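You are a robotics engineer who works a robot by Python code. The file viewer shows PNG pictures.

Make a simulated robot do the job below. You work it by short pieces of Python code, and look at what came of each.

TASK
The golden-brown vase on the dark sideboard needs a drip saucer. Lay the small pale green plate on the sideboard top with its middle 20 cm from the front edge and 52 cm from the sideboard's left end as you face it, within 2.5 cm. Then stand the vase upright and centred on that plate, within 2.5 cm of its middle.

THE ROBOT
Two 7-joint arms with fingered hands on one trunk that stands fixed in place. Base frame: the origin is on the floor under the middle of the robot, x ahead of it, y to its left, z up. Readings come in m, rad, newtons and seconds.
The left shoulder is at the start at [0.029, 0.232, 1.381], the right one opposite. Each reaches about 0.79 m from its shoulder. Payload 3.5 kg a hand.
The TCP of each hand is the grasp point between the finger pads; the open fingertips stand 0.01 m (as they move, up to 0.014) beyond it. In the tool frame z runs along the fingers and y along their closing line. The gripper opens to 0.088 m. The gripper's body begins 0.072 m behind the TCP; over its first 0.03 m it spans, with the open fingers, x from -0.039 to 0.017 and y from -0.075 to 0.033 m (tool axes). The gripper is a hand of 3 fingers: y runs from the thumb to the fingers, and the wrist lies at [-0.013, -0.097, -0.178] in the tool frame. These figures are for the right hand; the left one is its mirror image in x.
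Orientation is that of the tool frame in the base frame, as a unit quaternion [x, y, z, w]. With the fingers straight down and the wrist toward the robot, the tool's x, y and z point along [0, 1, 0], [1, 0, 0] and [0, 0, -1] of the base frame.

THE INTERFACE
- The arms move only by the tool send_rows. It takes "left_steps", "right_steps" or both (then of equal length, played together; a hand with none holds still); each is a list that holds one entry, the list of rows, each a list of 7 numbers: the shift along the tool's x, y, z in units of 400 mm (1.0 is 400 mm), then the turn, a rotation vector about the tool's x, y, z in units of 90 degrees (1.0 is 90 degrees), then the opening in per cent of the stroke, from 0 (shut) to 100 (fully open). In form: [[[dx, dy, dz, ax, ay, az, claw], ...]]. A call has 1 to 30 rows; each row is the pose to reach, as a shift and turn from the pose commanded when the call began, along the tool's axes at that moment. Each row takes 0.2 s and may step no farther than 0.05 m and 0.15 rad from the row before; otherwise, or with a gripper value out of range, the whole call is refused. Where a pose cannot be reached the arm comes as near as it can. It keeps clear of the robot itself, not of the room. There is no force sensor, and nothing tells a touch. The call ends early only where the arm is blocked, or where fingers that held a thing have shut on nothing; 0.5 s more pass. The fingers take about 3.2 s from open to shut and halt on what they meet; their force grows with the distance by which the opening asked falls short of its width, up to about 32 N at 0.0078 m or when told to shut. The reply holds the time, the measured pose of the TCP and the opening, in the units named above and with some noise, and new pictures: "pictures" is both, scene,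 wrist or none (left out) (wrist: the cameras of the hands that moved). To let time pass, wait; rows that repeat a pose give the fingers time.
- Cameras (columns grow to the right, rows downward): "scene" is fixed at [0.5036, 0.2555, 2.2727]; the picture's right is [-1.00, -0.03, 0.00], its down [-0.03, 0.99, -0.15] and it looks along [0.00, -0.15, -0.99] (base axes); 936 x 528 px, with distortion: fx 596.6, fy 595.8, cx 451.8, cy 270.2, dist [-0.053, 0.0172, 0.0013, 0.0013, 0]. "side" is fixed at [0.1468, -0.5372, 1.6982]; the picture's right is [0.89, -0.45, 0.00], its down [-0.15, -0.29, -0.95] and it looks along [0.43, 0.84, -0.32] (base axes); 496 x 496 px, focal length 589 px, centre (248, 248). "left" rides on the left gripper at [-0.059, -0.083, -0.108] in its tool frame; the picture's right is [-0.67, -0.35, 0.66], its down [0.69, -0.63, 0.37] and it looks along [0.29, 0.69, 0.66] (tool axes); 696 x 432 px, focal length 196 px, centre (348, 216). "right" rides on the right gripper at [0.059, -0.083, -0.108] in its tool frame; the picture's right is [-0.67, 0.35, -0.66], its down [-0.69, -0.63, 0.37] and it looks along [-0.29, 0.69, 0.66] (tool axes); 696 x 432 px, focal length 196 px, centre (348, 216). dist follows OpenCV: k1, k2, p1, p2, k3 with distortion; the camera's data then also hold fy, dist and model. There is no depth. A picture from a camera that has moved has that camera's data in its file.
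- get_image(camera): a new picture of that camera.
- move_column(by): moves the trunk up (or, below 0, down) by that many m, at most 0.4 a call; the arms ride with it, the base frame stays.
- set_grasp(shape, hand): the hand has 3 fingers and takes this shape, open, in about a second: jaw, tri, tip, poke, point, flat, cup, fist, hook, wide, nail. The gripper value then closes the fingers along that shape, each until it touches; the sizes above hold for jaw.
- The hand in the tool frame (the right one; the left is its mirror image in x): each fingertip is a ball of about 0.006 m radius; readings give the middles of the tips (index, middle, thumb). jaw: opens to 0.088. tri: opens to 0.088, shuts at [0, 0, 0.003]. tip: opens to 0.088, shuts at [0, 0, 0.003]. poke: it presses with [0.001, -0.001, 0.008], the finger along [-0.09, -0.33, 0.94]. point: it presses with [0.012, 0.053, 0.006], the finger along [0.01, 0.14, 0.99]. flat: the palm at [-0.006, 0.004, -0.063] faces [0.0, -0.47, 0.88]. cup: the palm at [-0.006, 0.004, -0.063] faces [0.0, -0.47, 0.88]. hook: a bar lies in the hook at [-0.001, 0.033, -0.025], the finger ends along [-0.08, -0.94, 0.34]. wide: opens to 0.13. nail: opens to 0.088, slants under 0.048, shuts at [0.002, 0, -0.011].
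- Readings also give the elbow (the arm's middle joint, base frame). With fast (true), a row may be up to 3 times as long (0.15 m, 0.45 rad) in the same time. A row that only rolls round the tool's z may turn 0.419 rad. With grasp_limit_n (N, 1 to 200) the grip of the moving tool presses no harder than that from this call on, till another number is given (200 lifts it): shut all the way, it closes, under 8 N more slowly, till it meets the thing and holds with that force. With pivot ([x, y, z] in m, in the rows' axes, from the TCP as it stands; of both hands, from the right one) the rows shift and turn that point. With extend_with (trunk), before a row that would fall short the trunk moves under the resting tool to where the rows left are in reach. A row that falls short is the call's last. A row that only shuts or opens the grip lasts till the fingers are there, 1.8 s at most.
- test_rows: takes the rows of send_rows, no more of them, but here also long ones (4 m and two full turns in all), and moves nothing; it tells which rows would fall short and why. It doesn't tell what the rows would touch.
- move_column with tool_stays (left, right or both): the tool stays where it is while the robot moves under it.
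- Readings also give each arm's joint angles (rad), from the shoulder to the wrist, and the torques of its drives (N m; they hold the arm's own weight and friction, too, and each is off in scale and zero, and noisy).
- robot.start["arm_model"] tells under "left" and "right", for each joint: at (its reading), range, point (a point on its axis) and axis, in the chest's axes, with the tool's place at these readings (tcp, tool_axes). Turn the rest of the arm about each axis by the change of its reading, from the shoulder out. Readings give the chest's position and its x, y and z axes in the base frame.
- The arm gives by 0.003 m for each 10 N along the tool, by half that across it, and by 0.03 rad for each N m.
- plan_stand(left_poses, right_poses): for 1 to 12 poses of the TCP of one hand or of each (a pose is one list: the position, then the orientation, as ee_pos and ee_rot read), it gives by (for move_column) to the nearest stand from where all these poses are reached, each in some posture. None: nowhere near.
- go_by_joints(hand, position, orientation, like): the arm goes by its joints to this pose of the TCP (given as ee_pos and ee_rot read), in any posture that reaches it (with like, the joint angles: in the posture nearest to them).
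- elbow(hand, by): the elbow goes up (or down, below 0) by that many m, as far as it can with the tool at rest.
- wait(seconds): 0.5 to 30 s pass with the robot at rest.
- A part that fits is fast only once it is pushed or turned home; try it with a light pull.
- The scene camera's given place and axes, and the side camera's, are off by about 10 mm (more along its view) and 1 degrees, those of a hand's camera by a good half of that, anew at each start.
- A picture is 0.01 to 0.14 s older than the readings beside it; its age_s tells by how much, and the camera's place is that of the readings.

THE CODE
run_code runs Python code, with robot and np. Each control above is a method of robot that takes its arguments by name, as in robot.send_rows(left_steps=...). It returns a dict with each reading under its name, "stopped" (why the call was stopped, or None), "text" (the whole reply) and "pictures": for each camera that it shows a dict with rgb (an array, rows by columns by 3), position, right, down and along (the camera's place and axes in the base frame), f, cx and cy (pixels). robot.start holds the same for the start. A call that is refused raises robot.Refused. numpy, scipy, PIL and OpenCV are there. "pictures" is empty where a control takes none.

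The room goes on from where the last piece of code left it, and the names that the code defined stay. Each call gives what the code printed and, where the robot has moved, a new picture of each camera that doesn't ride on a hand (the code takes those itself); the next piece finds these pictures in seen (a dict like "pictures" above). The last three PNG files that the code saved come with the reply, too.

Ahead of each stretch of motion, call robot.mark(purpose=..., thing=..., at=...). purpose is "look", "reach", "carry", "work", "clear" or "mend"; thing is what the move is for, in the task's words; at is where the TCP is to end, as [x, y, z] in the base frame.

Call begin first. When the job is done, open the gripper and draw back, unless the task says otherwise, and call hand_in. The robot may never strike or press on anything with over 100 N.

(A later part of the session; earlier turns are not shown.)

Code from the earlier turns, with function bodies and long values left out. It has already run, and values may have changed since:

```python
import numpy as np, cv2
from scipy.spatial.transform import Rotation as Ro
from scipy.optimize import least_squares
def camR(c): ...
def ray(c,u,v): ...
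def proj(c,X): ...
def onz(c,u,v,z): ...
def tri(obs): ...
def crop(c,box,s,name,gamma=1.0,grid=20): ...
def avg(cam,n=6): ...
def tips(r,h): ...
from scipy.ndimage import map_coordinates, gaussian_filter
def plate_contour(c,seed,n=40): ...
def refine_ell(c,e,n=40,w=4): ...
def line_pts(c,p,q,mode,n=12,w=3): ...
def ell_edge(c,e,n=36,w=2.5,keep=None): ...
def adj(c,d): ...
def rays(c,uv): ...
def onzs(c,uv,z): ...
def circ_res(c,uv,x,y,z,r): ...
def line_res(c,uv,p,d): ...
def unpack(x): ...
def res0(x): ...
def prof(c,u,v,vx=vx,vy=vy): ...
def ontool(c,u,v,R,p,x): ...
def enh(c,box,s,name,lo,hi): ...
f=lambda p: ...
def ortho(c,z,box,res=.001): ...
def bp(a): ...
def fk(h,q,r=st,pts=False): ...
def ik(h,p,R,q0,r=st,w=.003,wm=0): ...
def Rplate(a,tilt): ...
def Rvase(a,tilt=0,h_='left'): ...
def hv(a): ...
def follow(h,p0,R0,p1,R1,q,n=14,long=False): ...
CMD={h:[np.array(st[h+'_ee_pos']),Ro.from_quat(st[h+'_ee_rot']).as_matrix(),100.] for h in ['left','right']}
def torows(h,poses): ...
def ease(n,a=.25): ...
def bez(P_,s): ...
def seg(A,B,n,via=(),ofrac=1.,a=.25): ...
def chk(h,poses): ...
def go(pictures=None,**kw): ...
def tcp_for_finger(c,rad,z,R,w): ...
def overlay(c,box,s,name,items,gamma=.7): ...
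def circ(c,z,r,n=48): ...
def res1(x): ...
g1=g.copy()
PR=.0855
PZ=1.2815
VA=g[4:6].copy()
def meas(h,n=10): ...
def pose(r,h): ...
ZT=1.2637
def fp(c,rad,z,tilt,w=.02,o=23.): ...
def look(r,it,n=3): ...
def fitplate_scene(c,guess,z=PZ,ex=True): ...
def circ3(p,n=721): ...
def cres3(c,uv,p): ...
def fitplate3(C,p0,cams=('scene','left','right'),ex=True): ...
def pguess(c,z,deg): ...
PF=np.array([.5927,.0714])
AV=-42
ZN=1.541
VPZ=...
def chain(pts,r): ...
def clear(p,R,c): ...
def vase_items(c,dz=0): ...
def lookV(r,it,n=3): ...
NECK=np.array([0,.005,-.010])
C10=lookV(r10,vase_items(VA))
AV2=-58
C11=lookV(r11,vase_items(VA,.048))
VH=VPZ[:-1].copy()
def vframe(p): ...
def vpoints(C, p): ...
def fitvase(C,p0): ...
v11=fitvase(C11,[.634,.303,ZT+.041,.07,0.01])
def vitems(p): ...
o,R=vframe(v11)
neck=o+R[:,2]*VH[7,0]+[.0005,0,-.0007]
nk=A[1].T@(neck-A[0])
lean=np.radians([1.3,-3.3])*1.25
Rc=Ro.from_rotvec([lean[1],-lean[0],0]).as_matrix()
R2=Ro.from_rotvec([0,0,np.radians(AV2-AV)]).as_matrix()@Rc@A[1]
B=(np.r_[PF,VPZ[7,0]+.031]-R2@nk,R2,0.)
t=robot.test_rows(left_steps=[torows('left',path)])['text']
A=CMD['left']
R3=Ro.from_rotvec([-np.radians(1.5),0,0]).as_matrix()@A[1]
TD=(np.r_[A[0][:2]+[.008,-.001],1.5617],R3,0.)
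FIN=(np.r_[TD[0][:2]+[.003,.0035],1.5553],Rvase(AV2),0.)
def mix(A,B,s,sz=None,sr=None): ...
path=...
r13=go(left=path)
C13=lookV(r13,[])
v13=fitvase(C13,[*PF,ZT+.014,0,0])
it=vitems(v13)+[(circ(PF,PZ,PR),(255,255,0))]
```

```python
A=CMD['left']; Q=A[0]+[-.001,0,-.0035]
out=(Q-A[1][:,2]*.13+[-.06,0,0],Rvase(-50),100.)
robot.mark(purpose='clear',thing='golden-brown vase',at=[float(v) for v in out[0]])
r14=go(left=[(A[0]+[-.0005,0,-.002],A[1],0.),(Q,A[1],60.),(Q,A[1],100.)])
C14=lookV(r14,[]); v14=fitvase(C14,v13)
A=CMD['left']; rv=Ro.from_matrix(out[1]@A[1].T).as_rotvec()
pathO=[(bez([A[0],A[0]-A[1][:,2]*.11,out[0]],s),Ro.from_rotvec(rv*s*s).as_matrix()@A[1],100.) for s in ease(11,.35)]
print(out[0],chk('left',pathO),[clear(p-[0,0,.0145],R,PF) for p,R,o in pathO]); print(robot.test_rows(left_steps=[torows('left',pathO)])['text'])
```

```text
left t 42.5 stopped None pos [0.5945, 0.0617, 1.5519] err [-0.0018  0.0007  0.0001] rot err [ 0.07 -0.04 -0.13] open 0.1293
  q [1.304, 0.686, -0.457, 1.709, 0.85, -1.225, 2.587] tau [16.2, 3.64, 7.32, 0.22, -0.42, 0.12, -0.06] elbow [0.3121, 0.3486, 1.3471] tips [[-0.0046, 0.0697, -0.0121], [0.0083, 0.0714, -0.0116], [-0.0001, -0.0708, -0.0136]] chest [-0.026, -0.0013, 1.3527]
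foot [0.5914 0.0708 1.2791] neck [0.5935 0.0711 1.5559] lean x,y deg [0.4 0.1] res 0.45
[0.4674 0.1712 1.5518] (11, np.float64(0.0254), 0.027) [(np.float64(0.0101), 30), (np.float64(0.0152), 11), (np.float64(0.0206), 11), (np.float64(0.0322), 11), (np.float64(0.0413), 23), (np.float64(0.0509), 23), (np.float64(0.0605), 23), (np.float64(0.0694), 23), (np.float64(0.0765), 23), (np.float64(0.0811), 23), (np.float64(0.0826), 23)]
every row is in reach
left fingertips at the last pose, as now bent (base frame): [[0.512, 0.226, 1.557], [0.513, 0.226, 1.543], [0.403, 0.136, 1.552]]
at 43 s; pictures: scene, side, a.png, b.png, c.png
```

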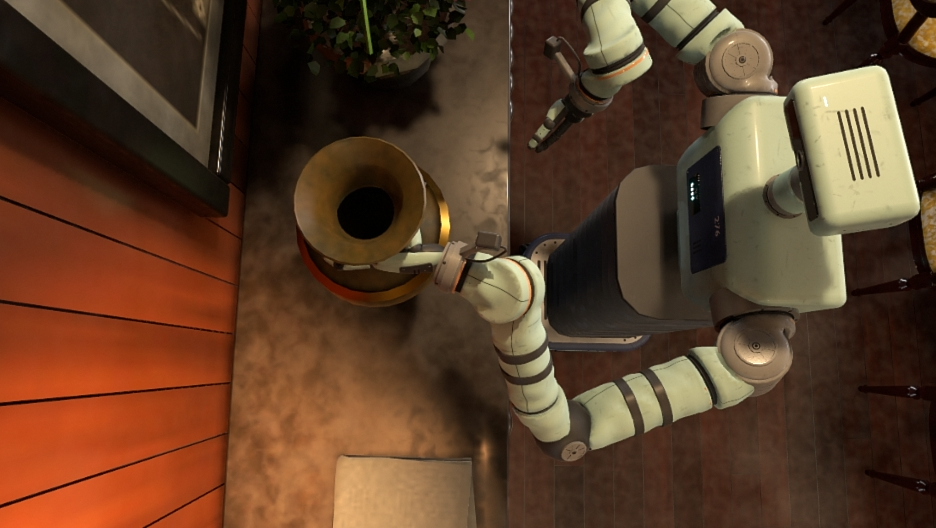

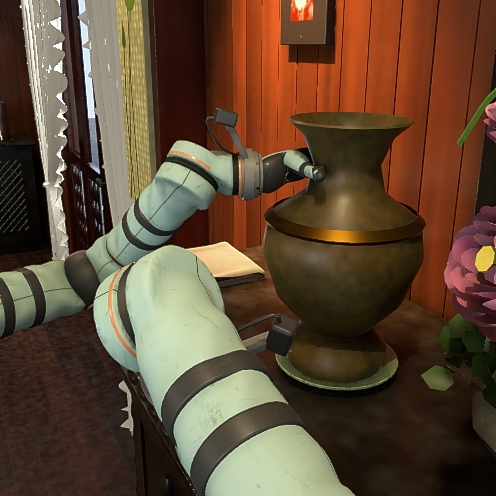

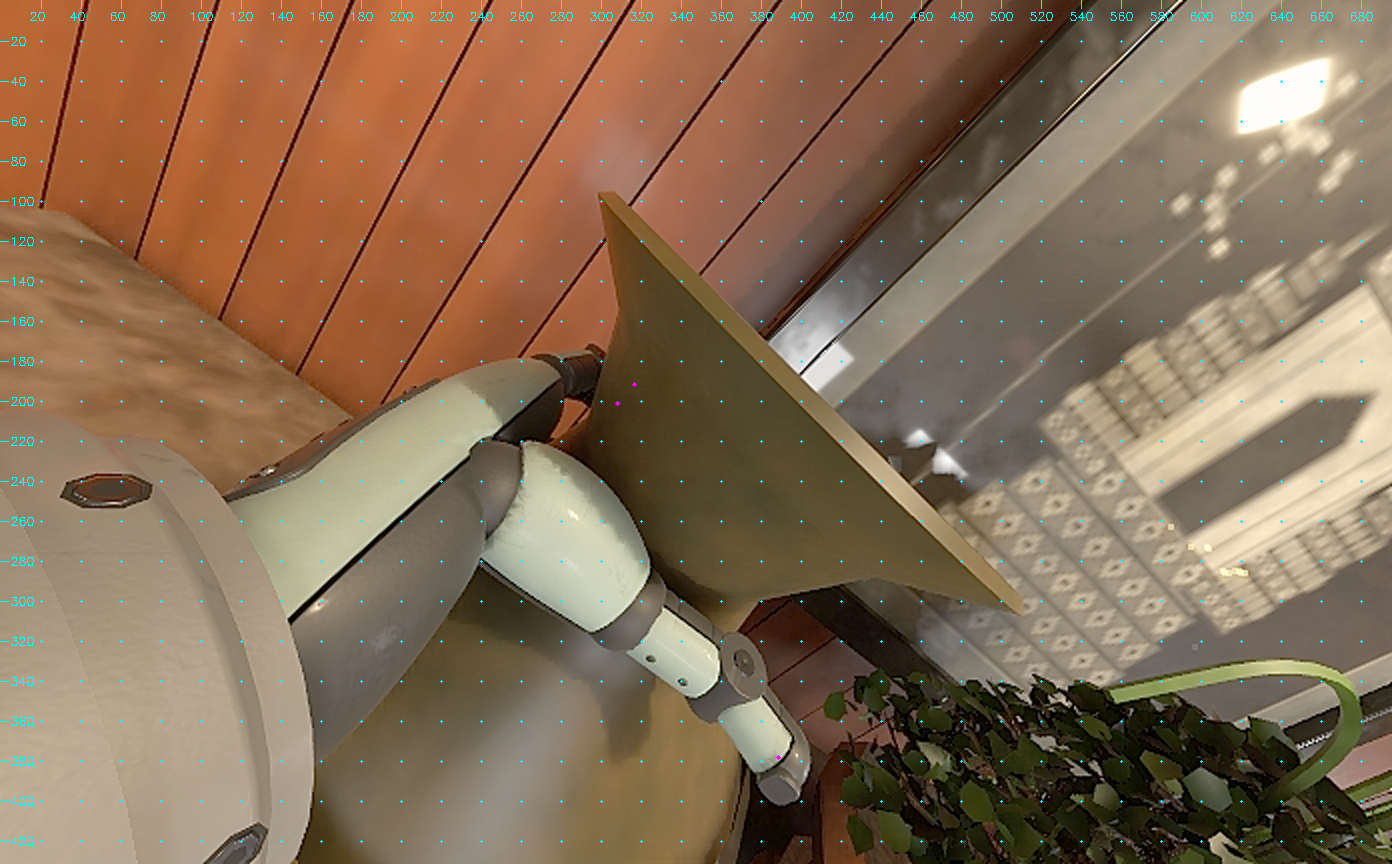

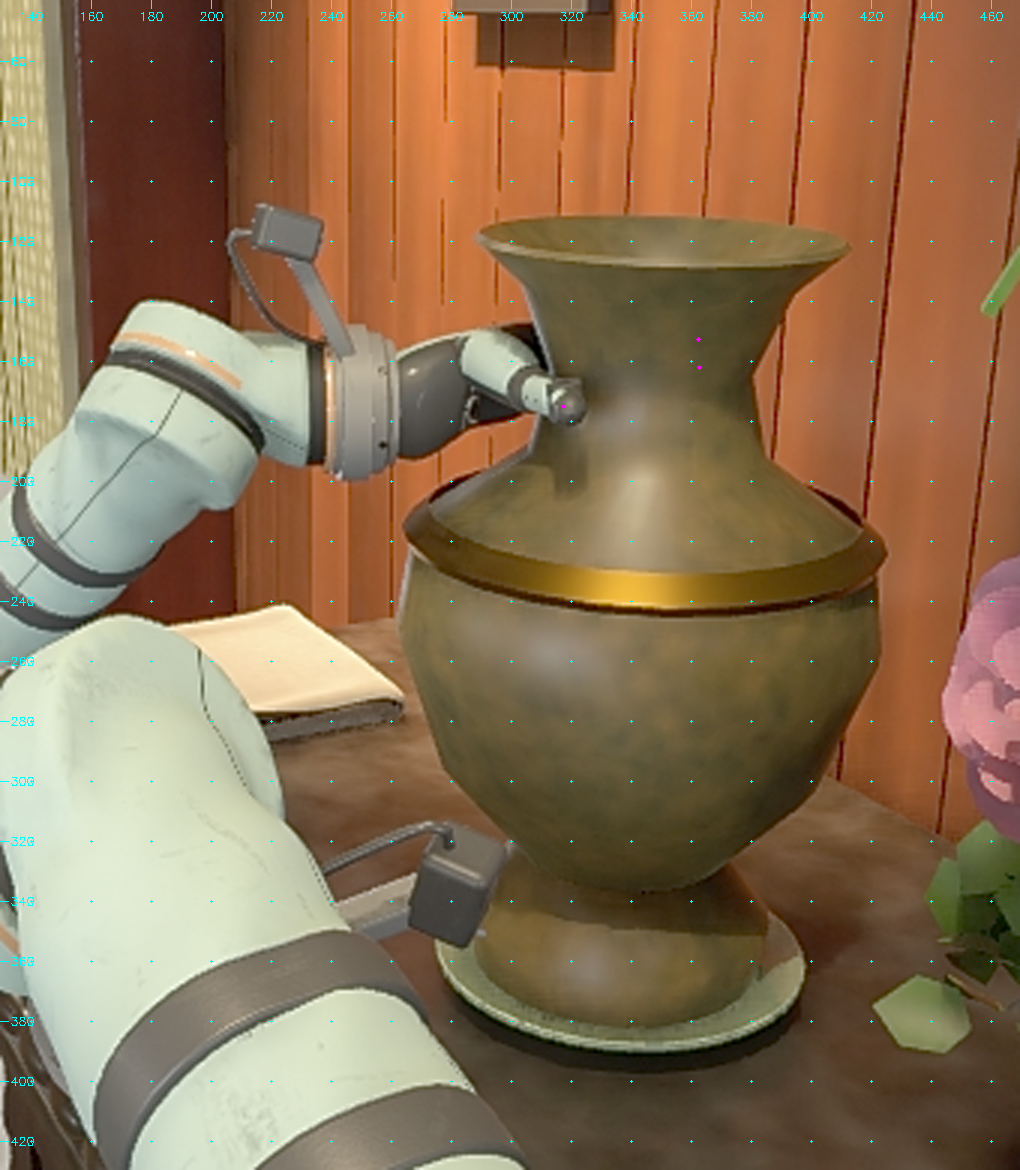

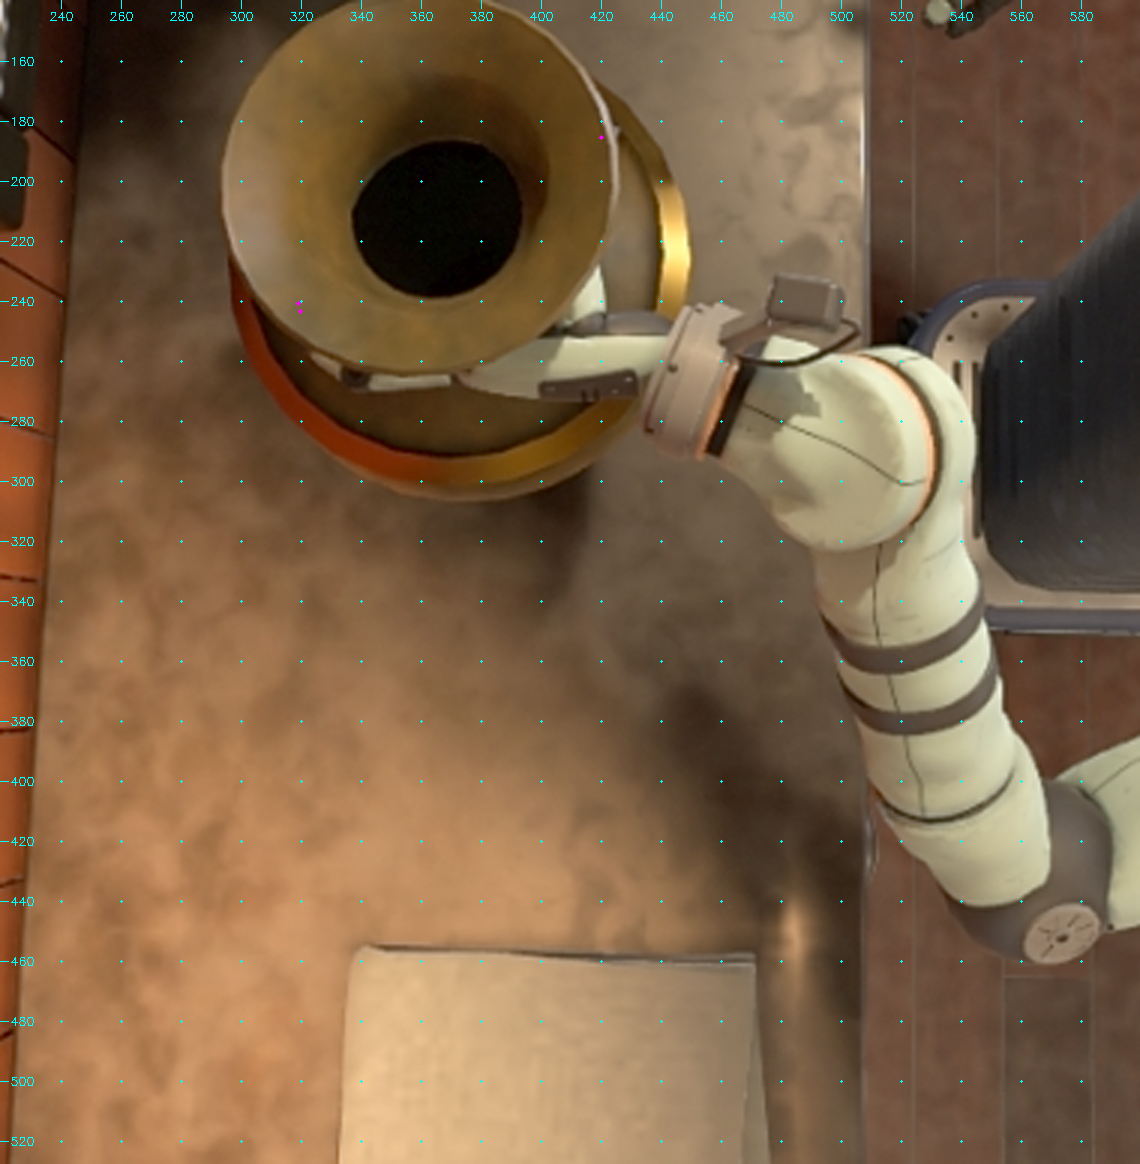

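```python
print('rear left corner',onzs(C14['left'],[[31,105],[2,102.5]],ZT))
A=CMD['left']; out=(A[0]-A[1][:,2]*.17+[-.06,0,0],Rvase(-52),100.); rv=Ro.from_matrix(out[1]@A[1].T).as_rotvec()
pathO=[(bez([A[0],A[0]-A[1][:,2]*.13,out[0]],s),Ro.from_rotvec(rv*s*s).as_matrix()@A[1],100.) for s in ease(12,.35)]
t=robot.test_rows(left_steps=[torows('left',pathO)])['text']; print(t,chk('left',pathO))
if t.startswith('every row'):
    robot.mark(purpose='clear',thing='golden-brown vase',at=[float(v) for v in out[0]])
    r15=go(left=pathO)
    C15=lookV(r15,[(circ(PF,PZ,PR),(255,255,0))]); v15=fitvase(C15,v14)
    overlay(C15['right'],(0,232,320,432),4,'c.png',vitems(v15)+[(circ(PF,PZ,PR),(255,255,0))],.6)
    yaw=g1[11]; d=np.array([-np.sin(yaw),np.cos(yaw)]); nrm=np.array([d[1],-d[0]])
    print('from front',(PF-[g1[9],0])@nrm,'from left end',(g1[15:17]-PF)@d,'vase off',np.linalg.norm(v15[:2]-PF))
```

```text
rear left corner [[0.8501 0.5974 1.2637]
 [0.8173 0.5947 1.2637]]
every row is in reach
left fingertips at the last pose, as now bent (base frame): [[0.493, 0.258, 1.557], [0.494, 0.258, 1.543], [0.381, 0.172, 1.552]] (12, np.float64(0.029), 0.019)
left t 45.8 stopped None pos [0.4451, 0.2046, 1.5525] err [-0.0011 -0.0006  0.0007] rot err [ 0.36  0.18 -0.26] open 0.1293
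  q [0.941, 1.232, -0.058, 2.288, 1.258, -1.435, 2.827] tau [10.5, 5.23, 5.95, -1.86, -0.47, 0.0, -0.04] elbow [0.1903, 0.4939, 1.353] tips [[-0.0046, 0.0697, -0.0121], [0.0083, 0.0714, -0.0116], [-0.0001, -0.0708, -0.0136]] chest [-0.0263, 0.0006, 1.3537]
foot [0.5905 0.0725 1.2789] neck [0.5937 0.0704 1.5557] lean x,y deg [ 0.6 -0.4] res 0.56
from front 0.20399147311027585 from left end 0.518155289674399 vase off 0.002433965111113444
at 46 s; pictures: scene, side, a.png, b.png, c.png
```

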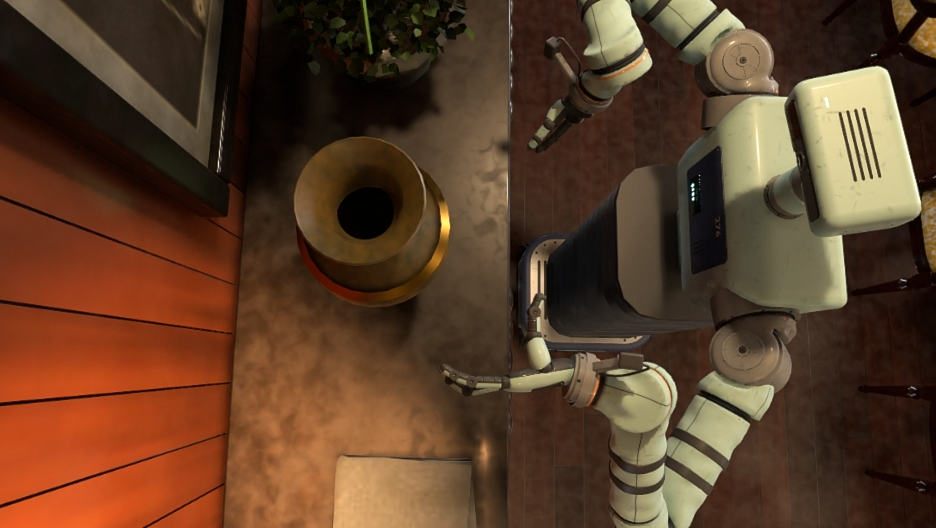

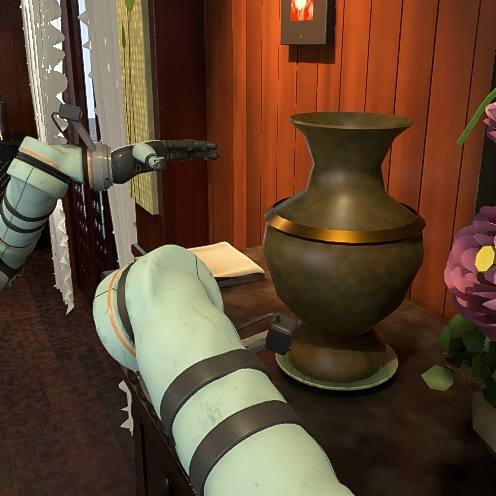

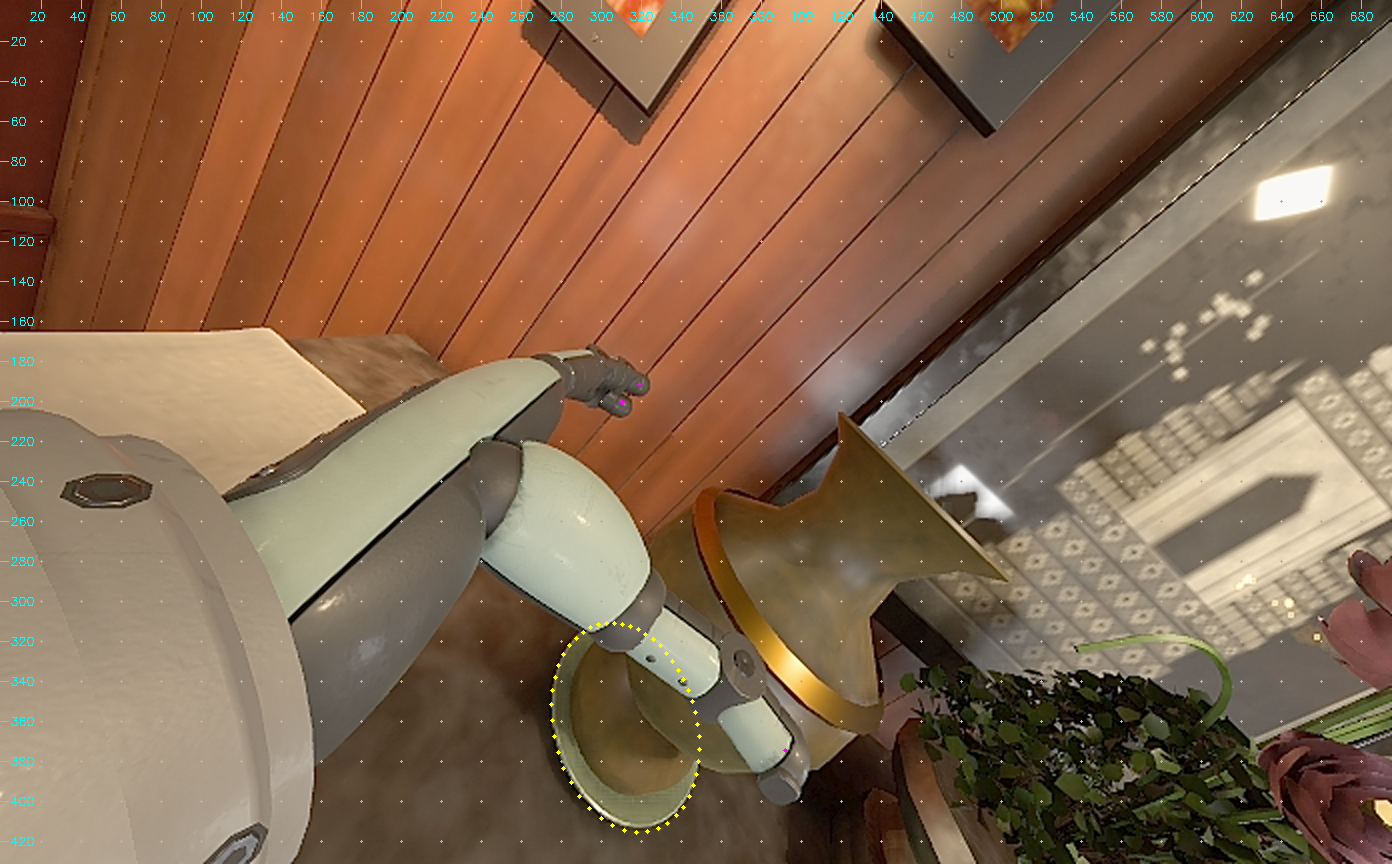

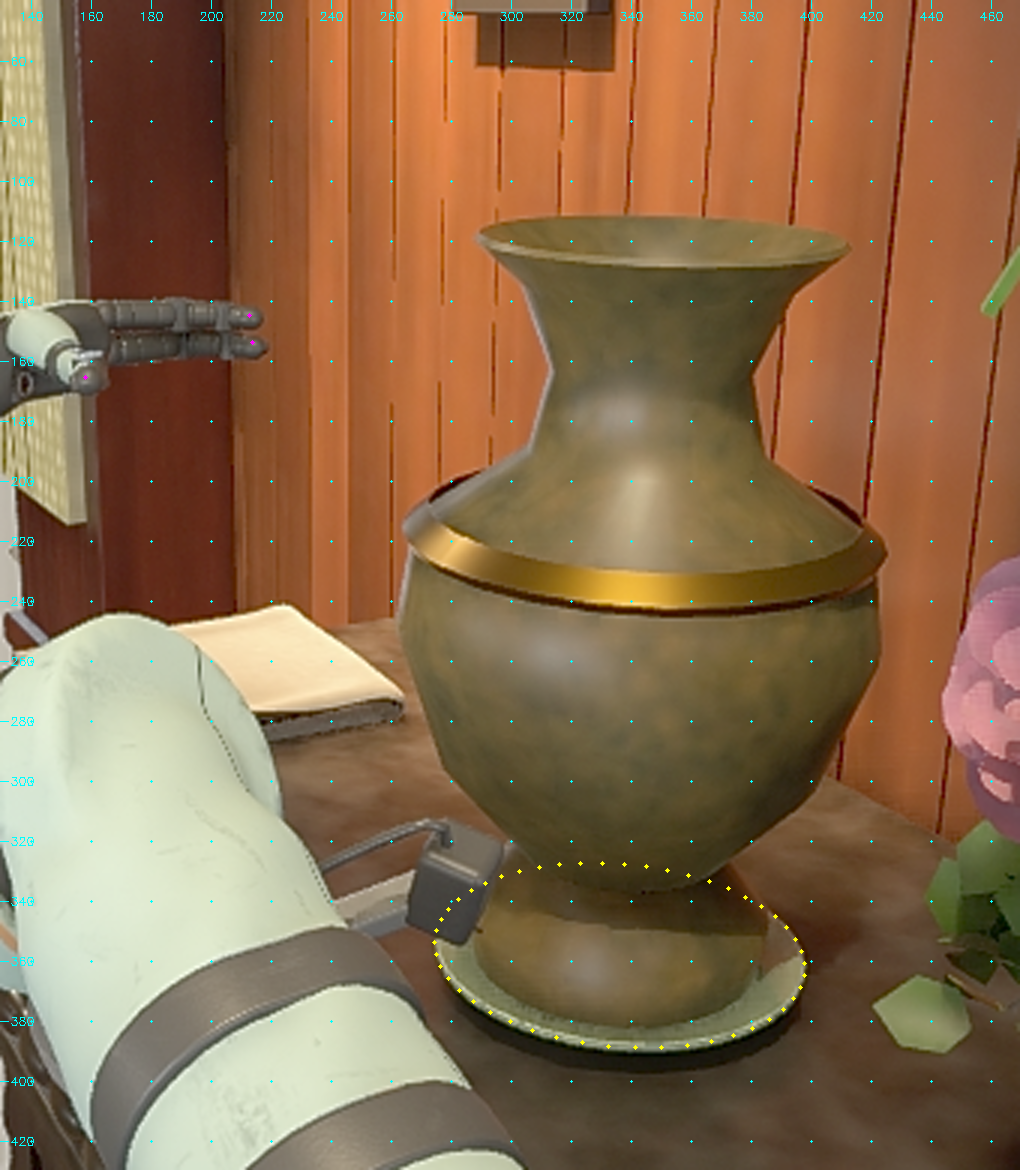

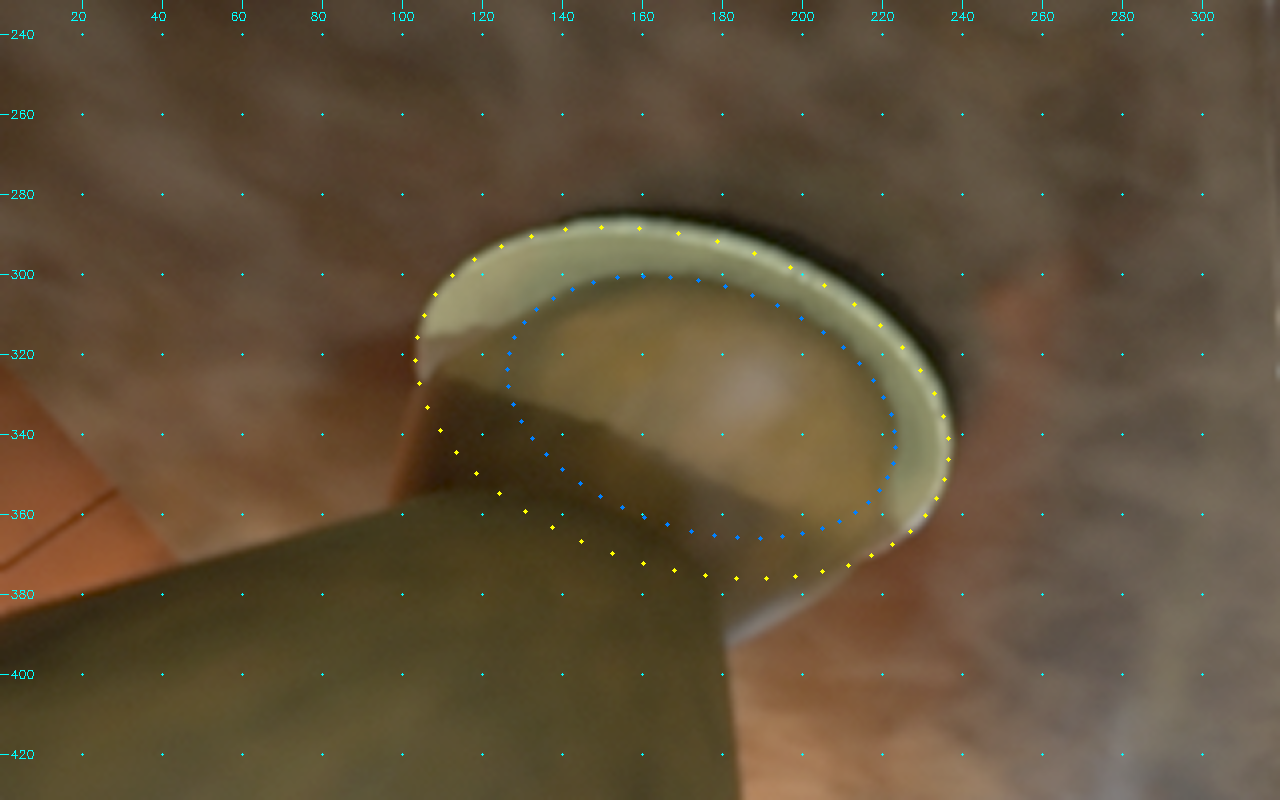

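Request:
hand_in()

```text
Handed in.
```

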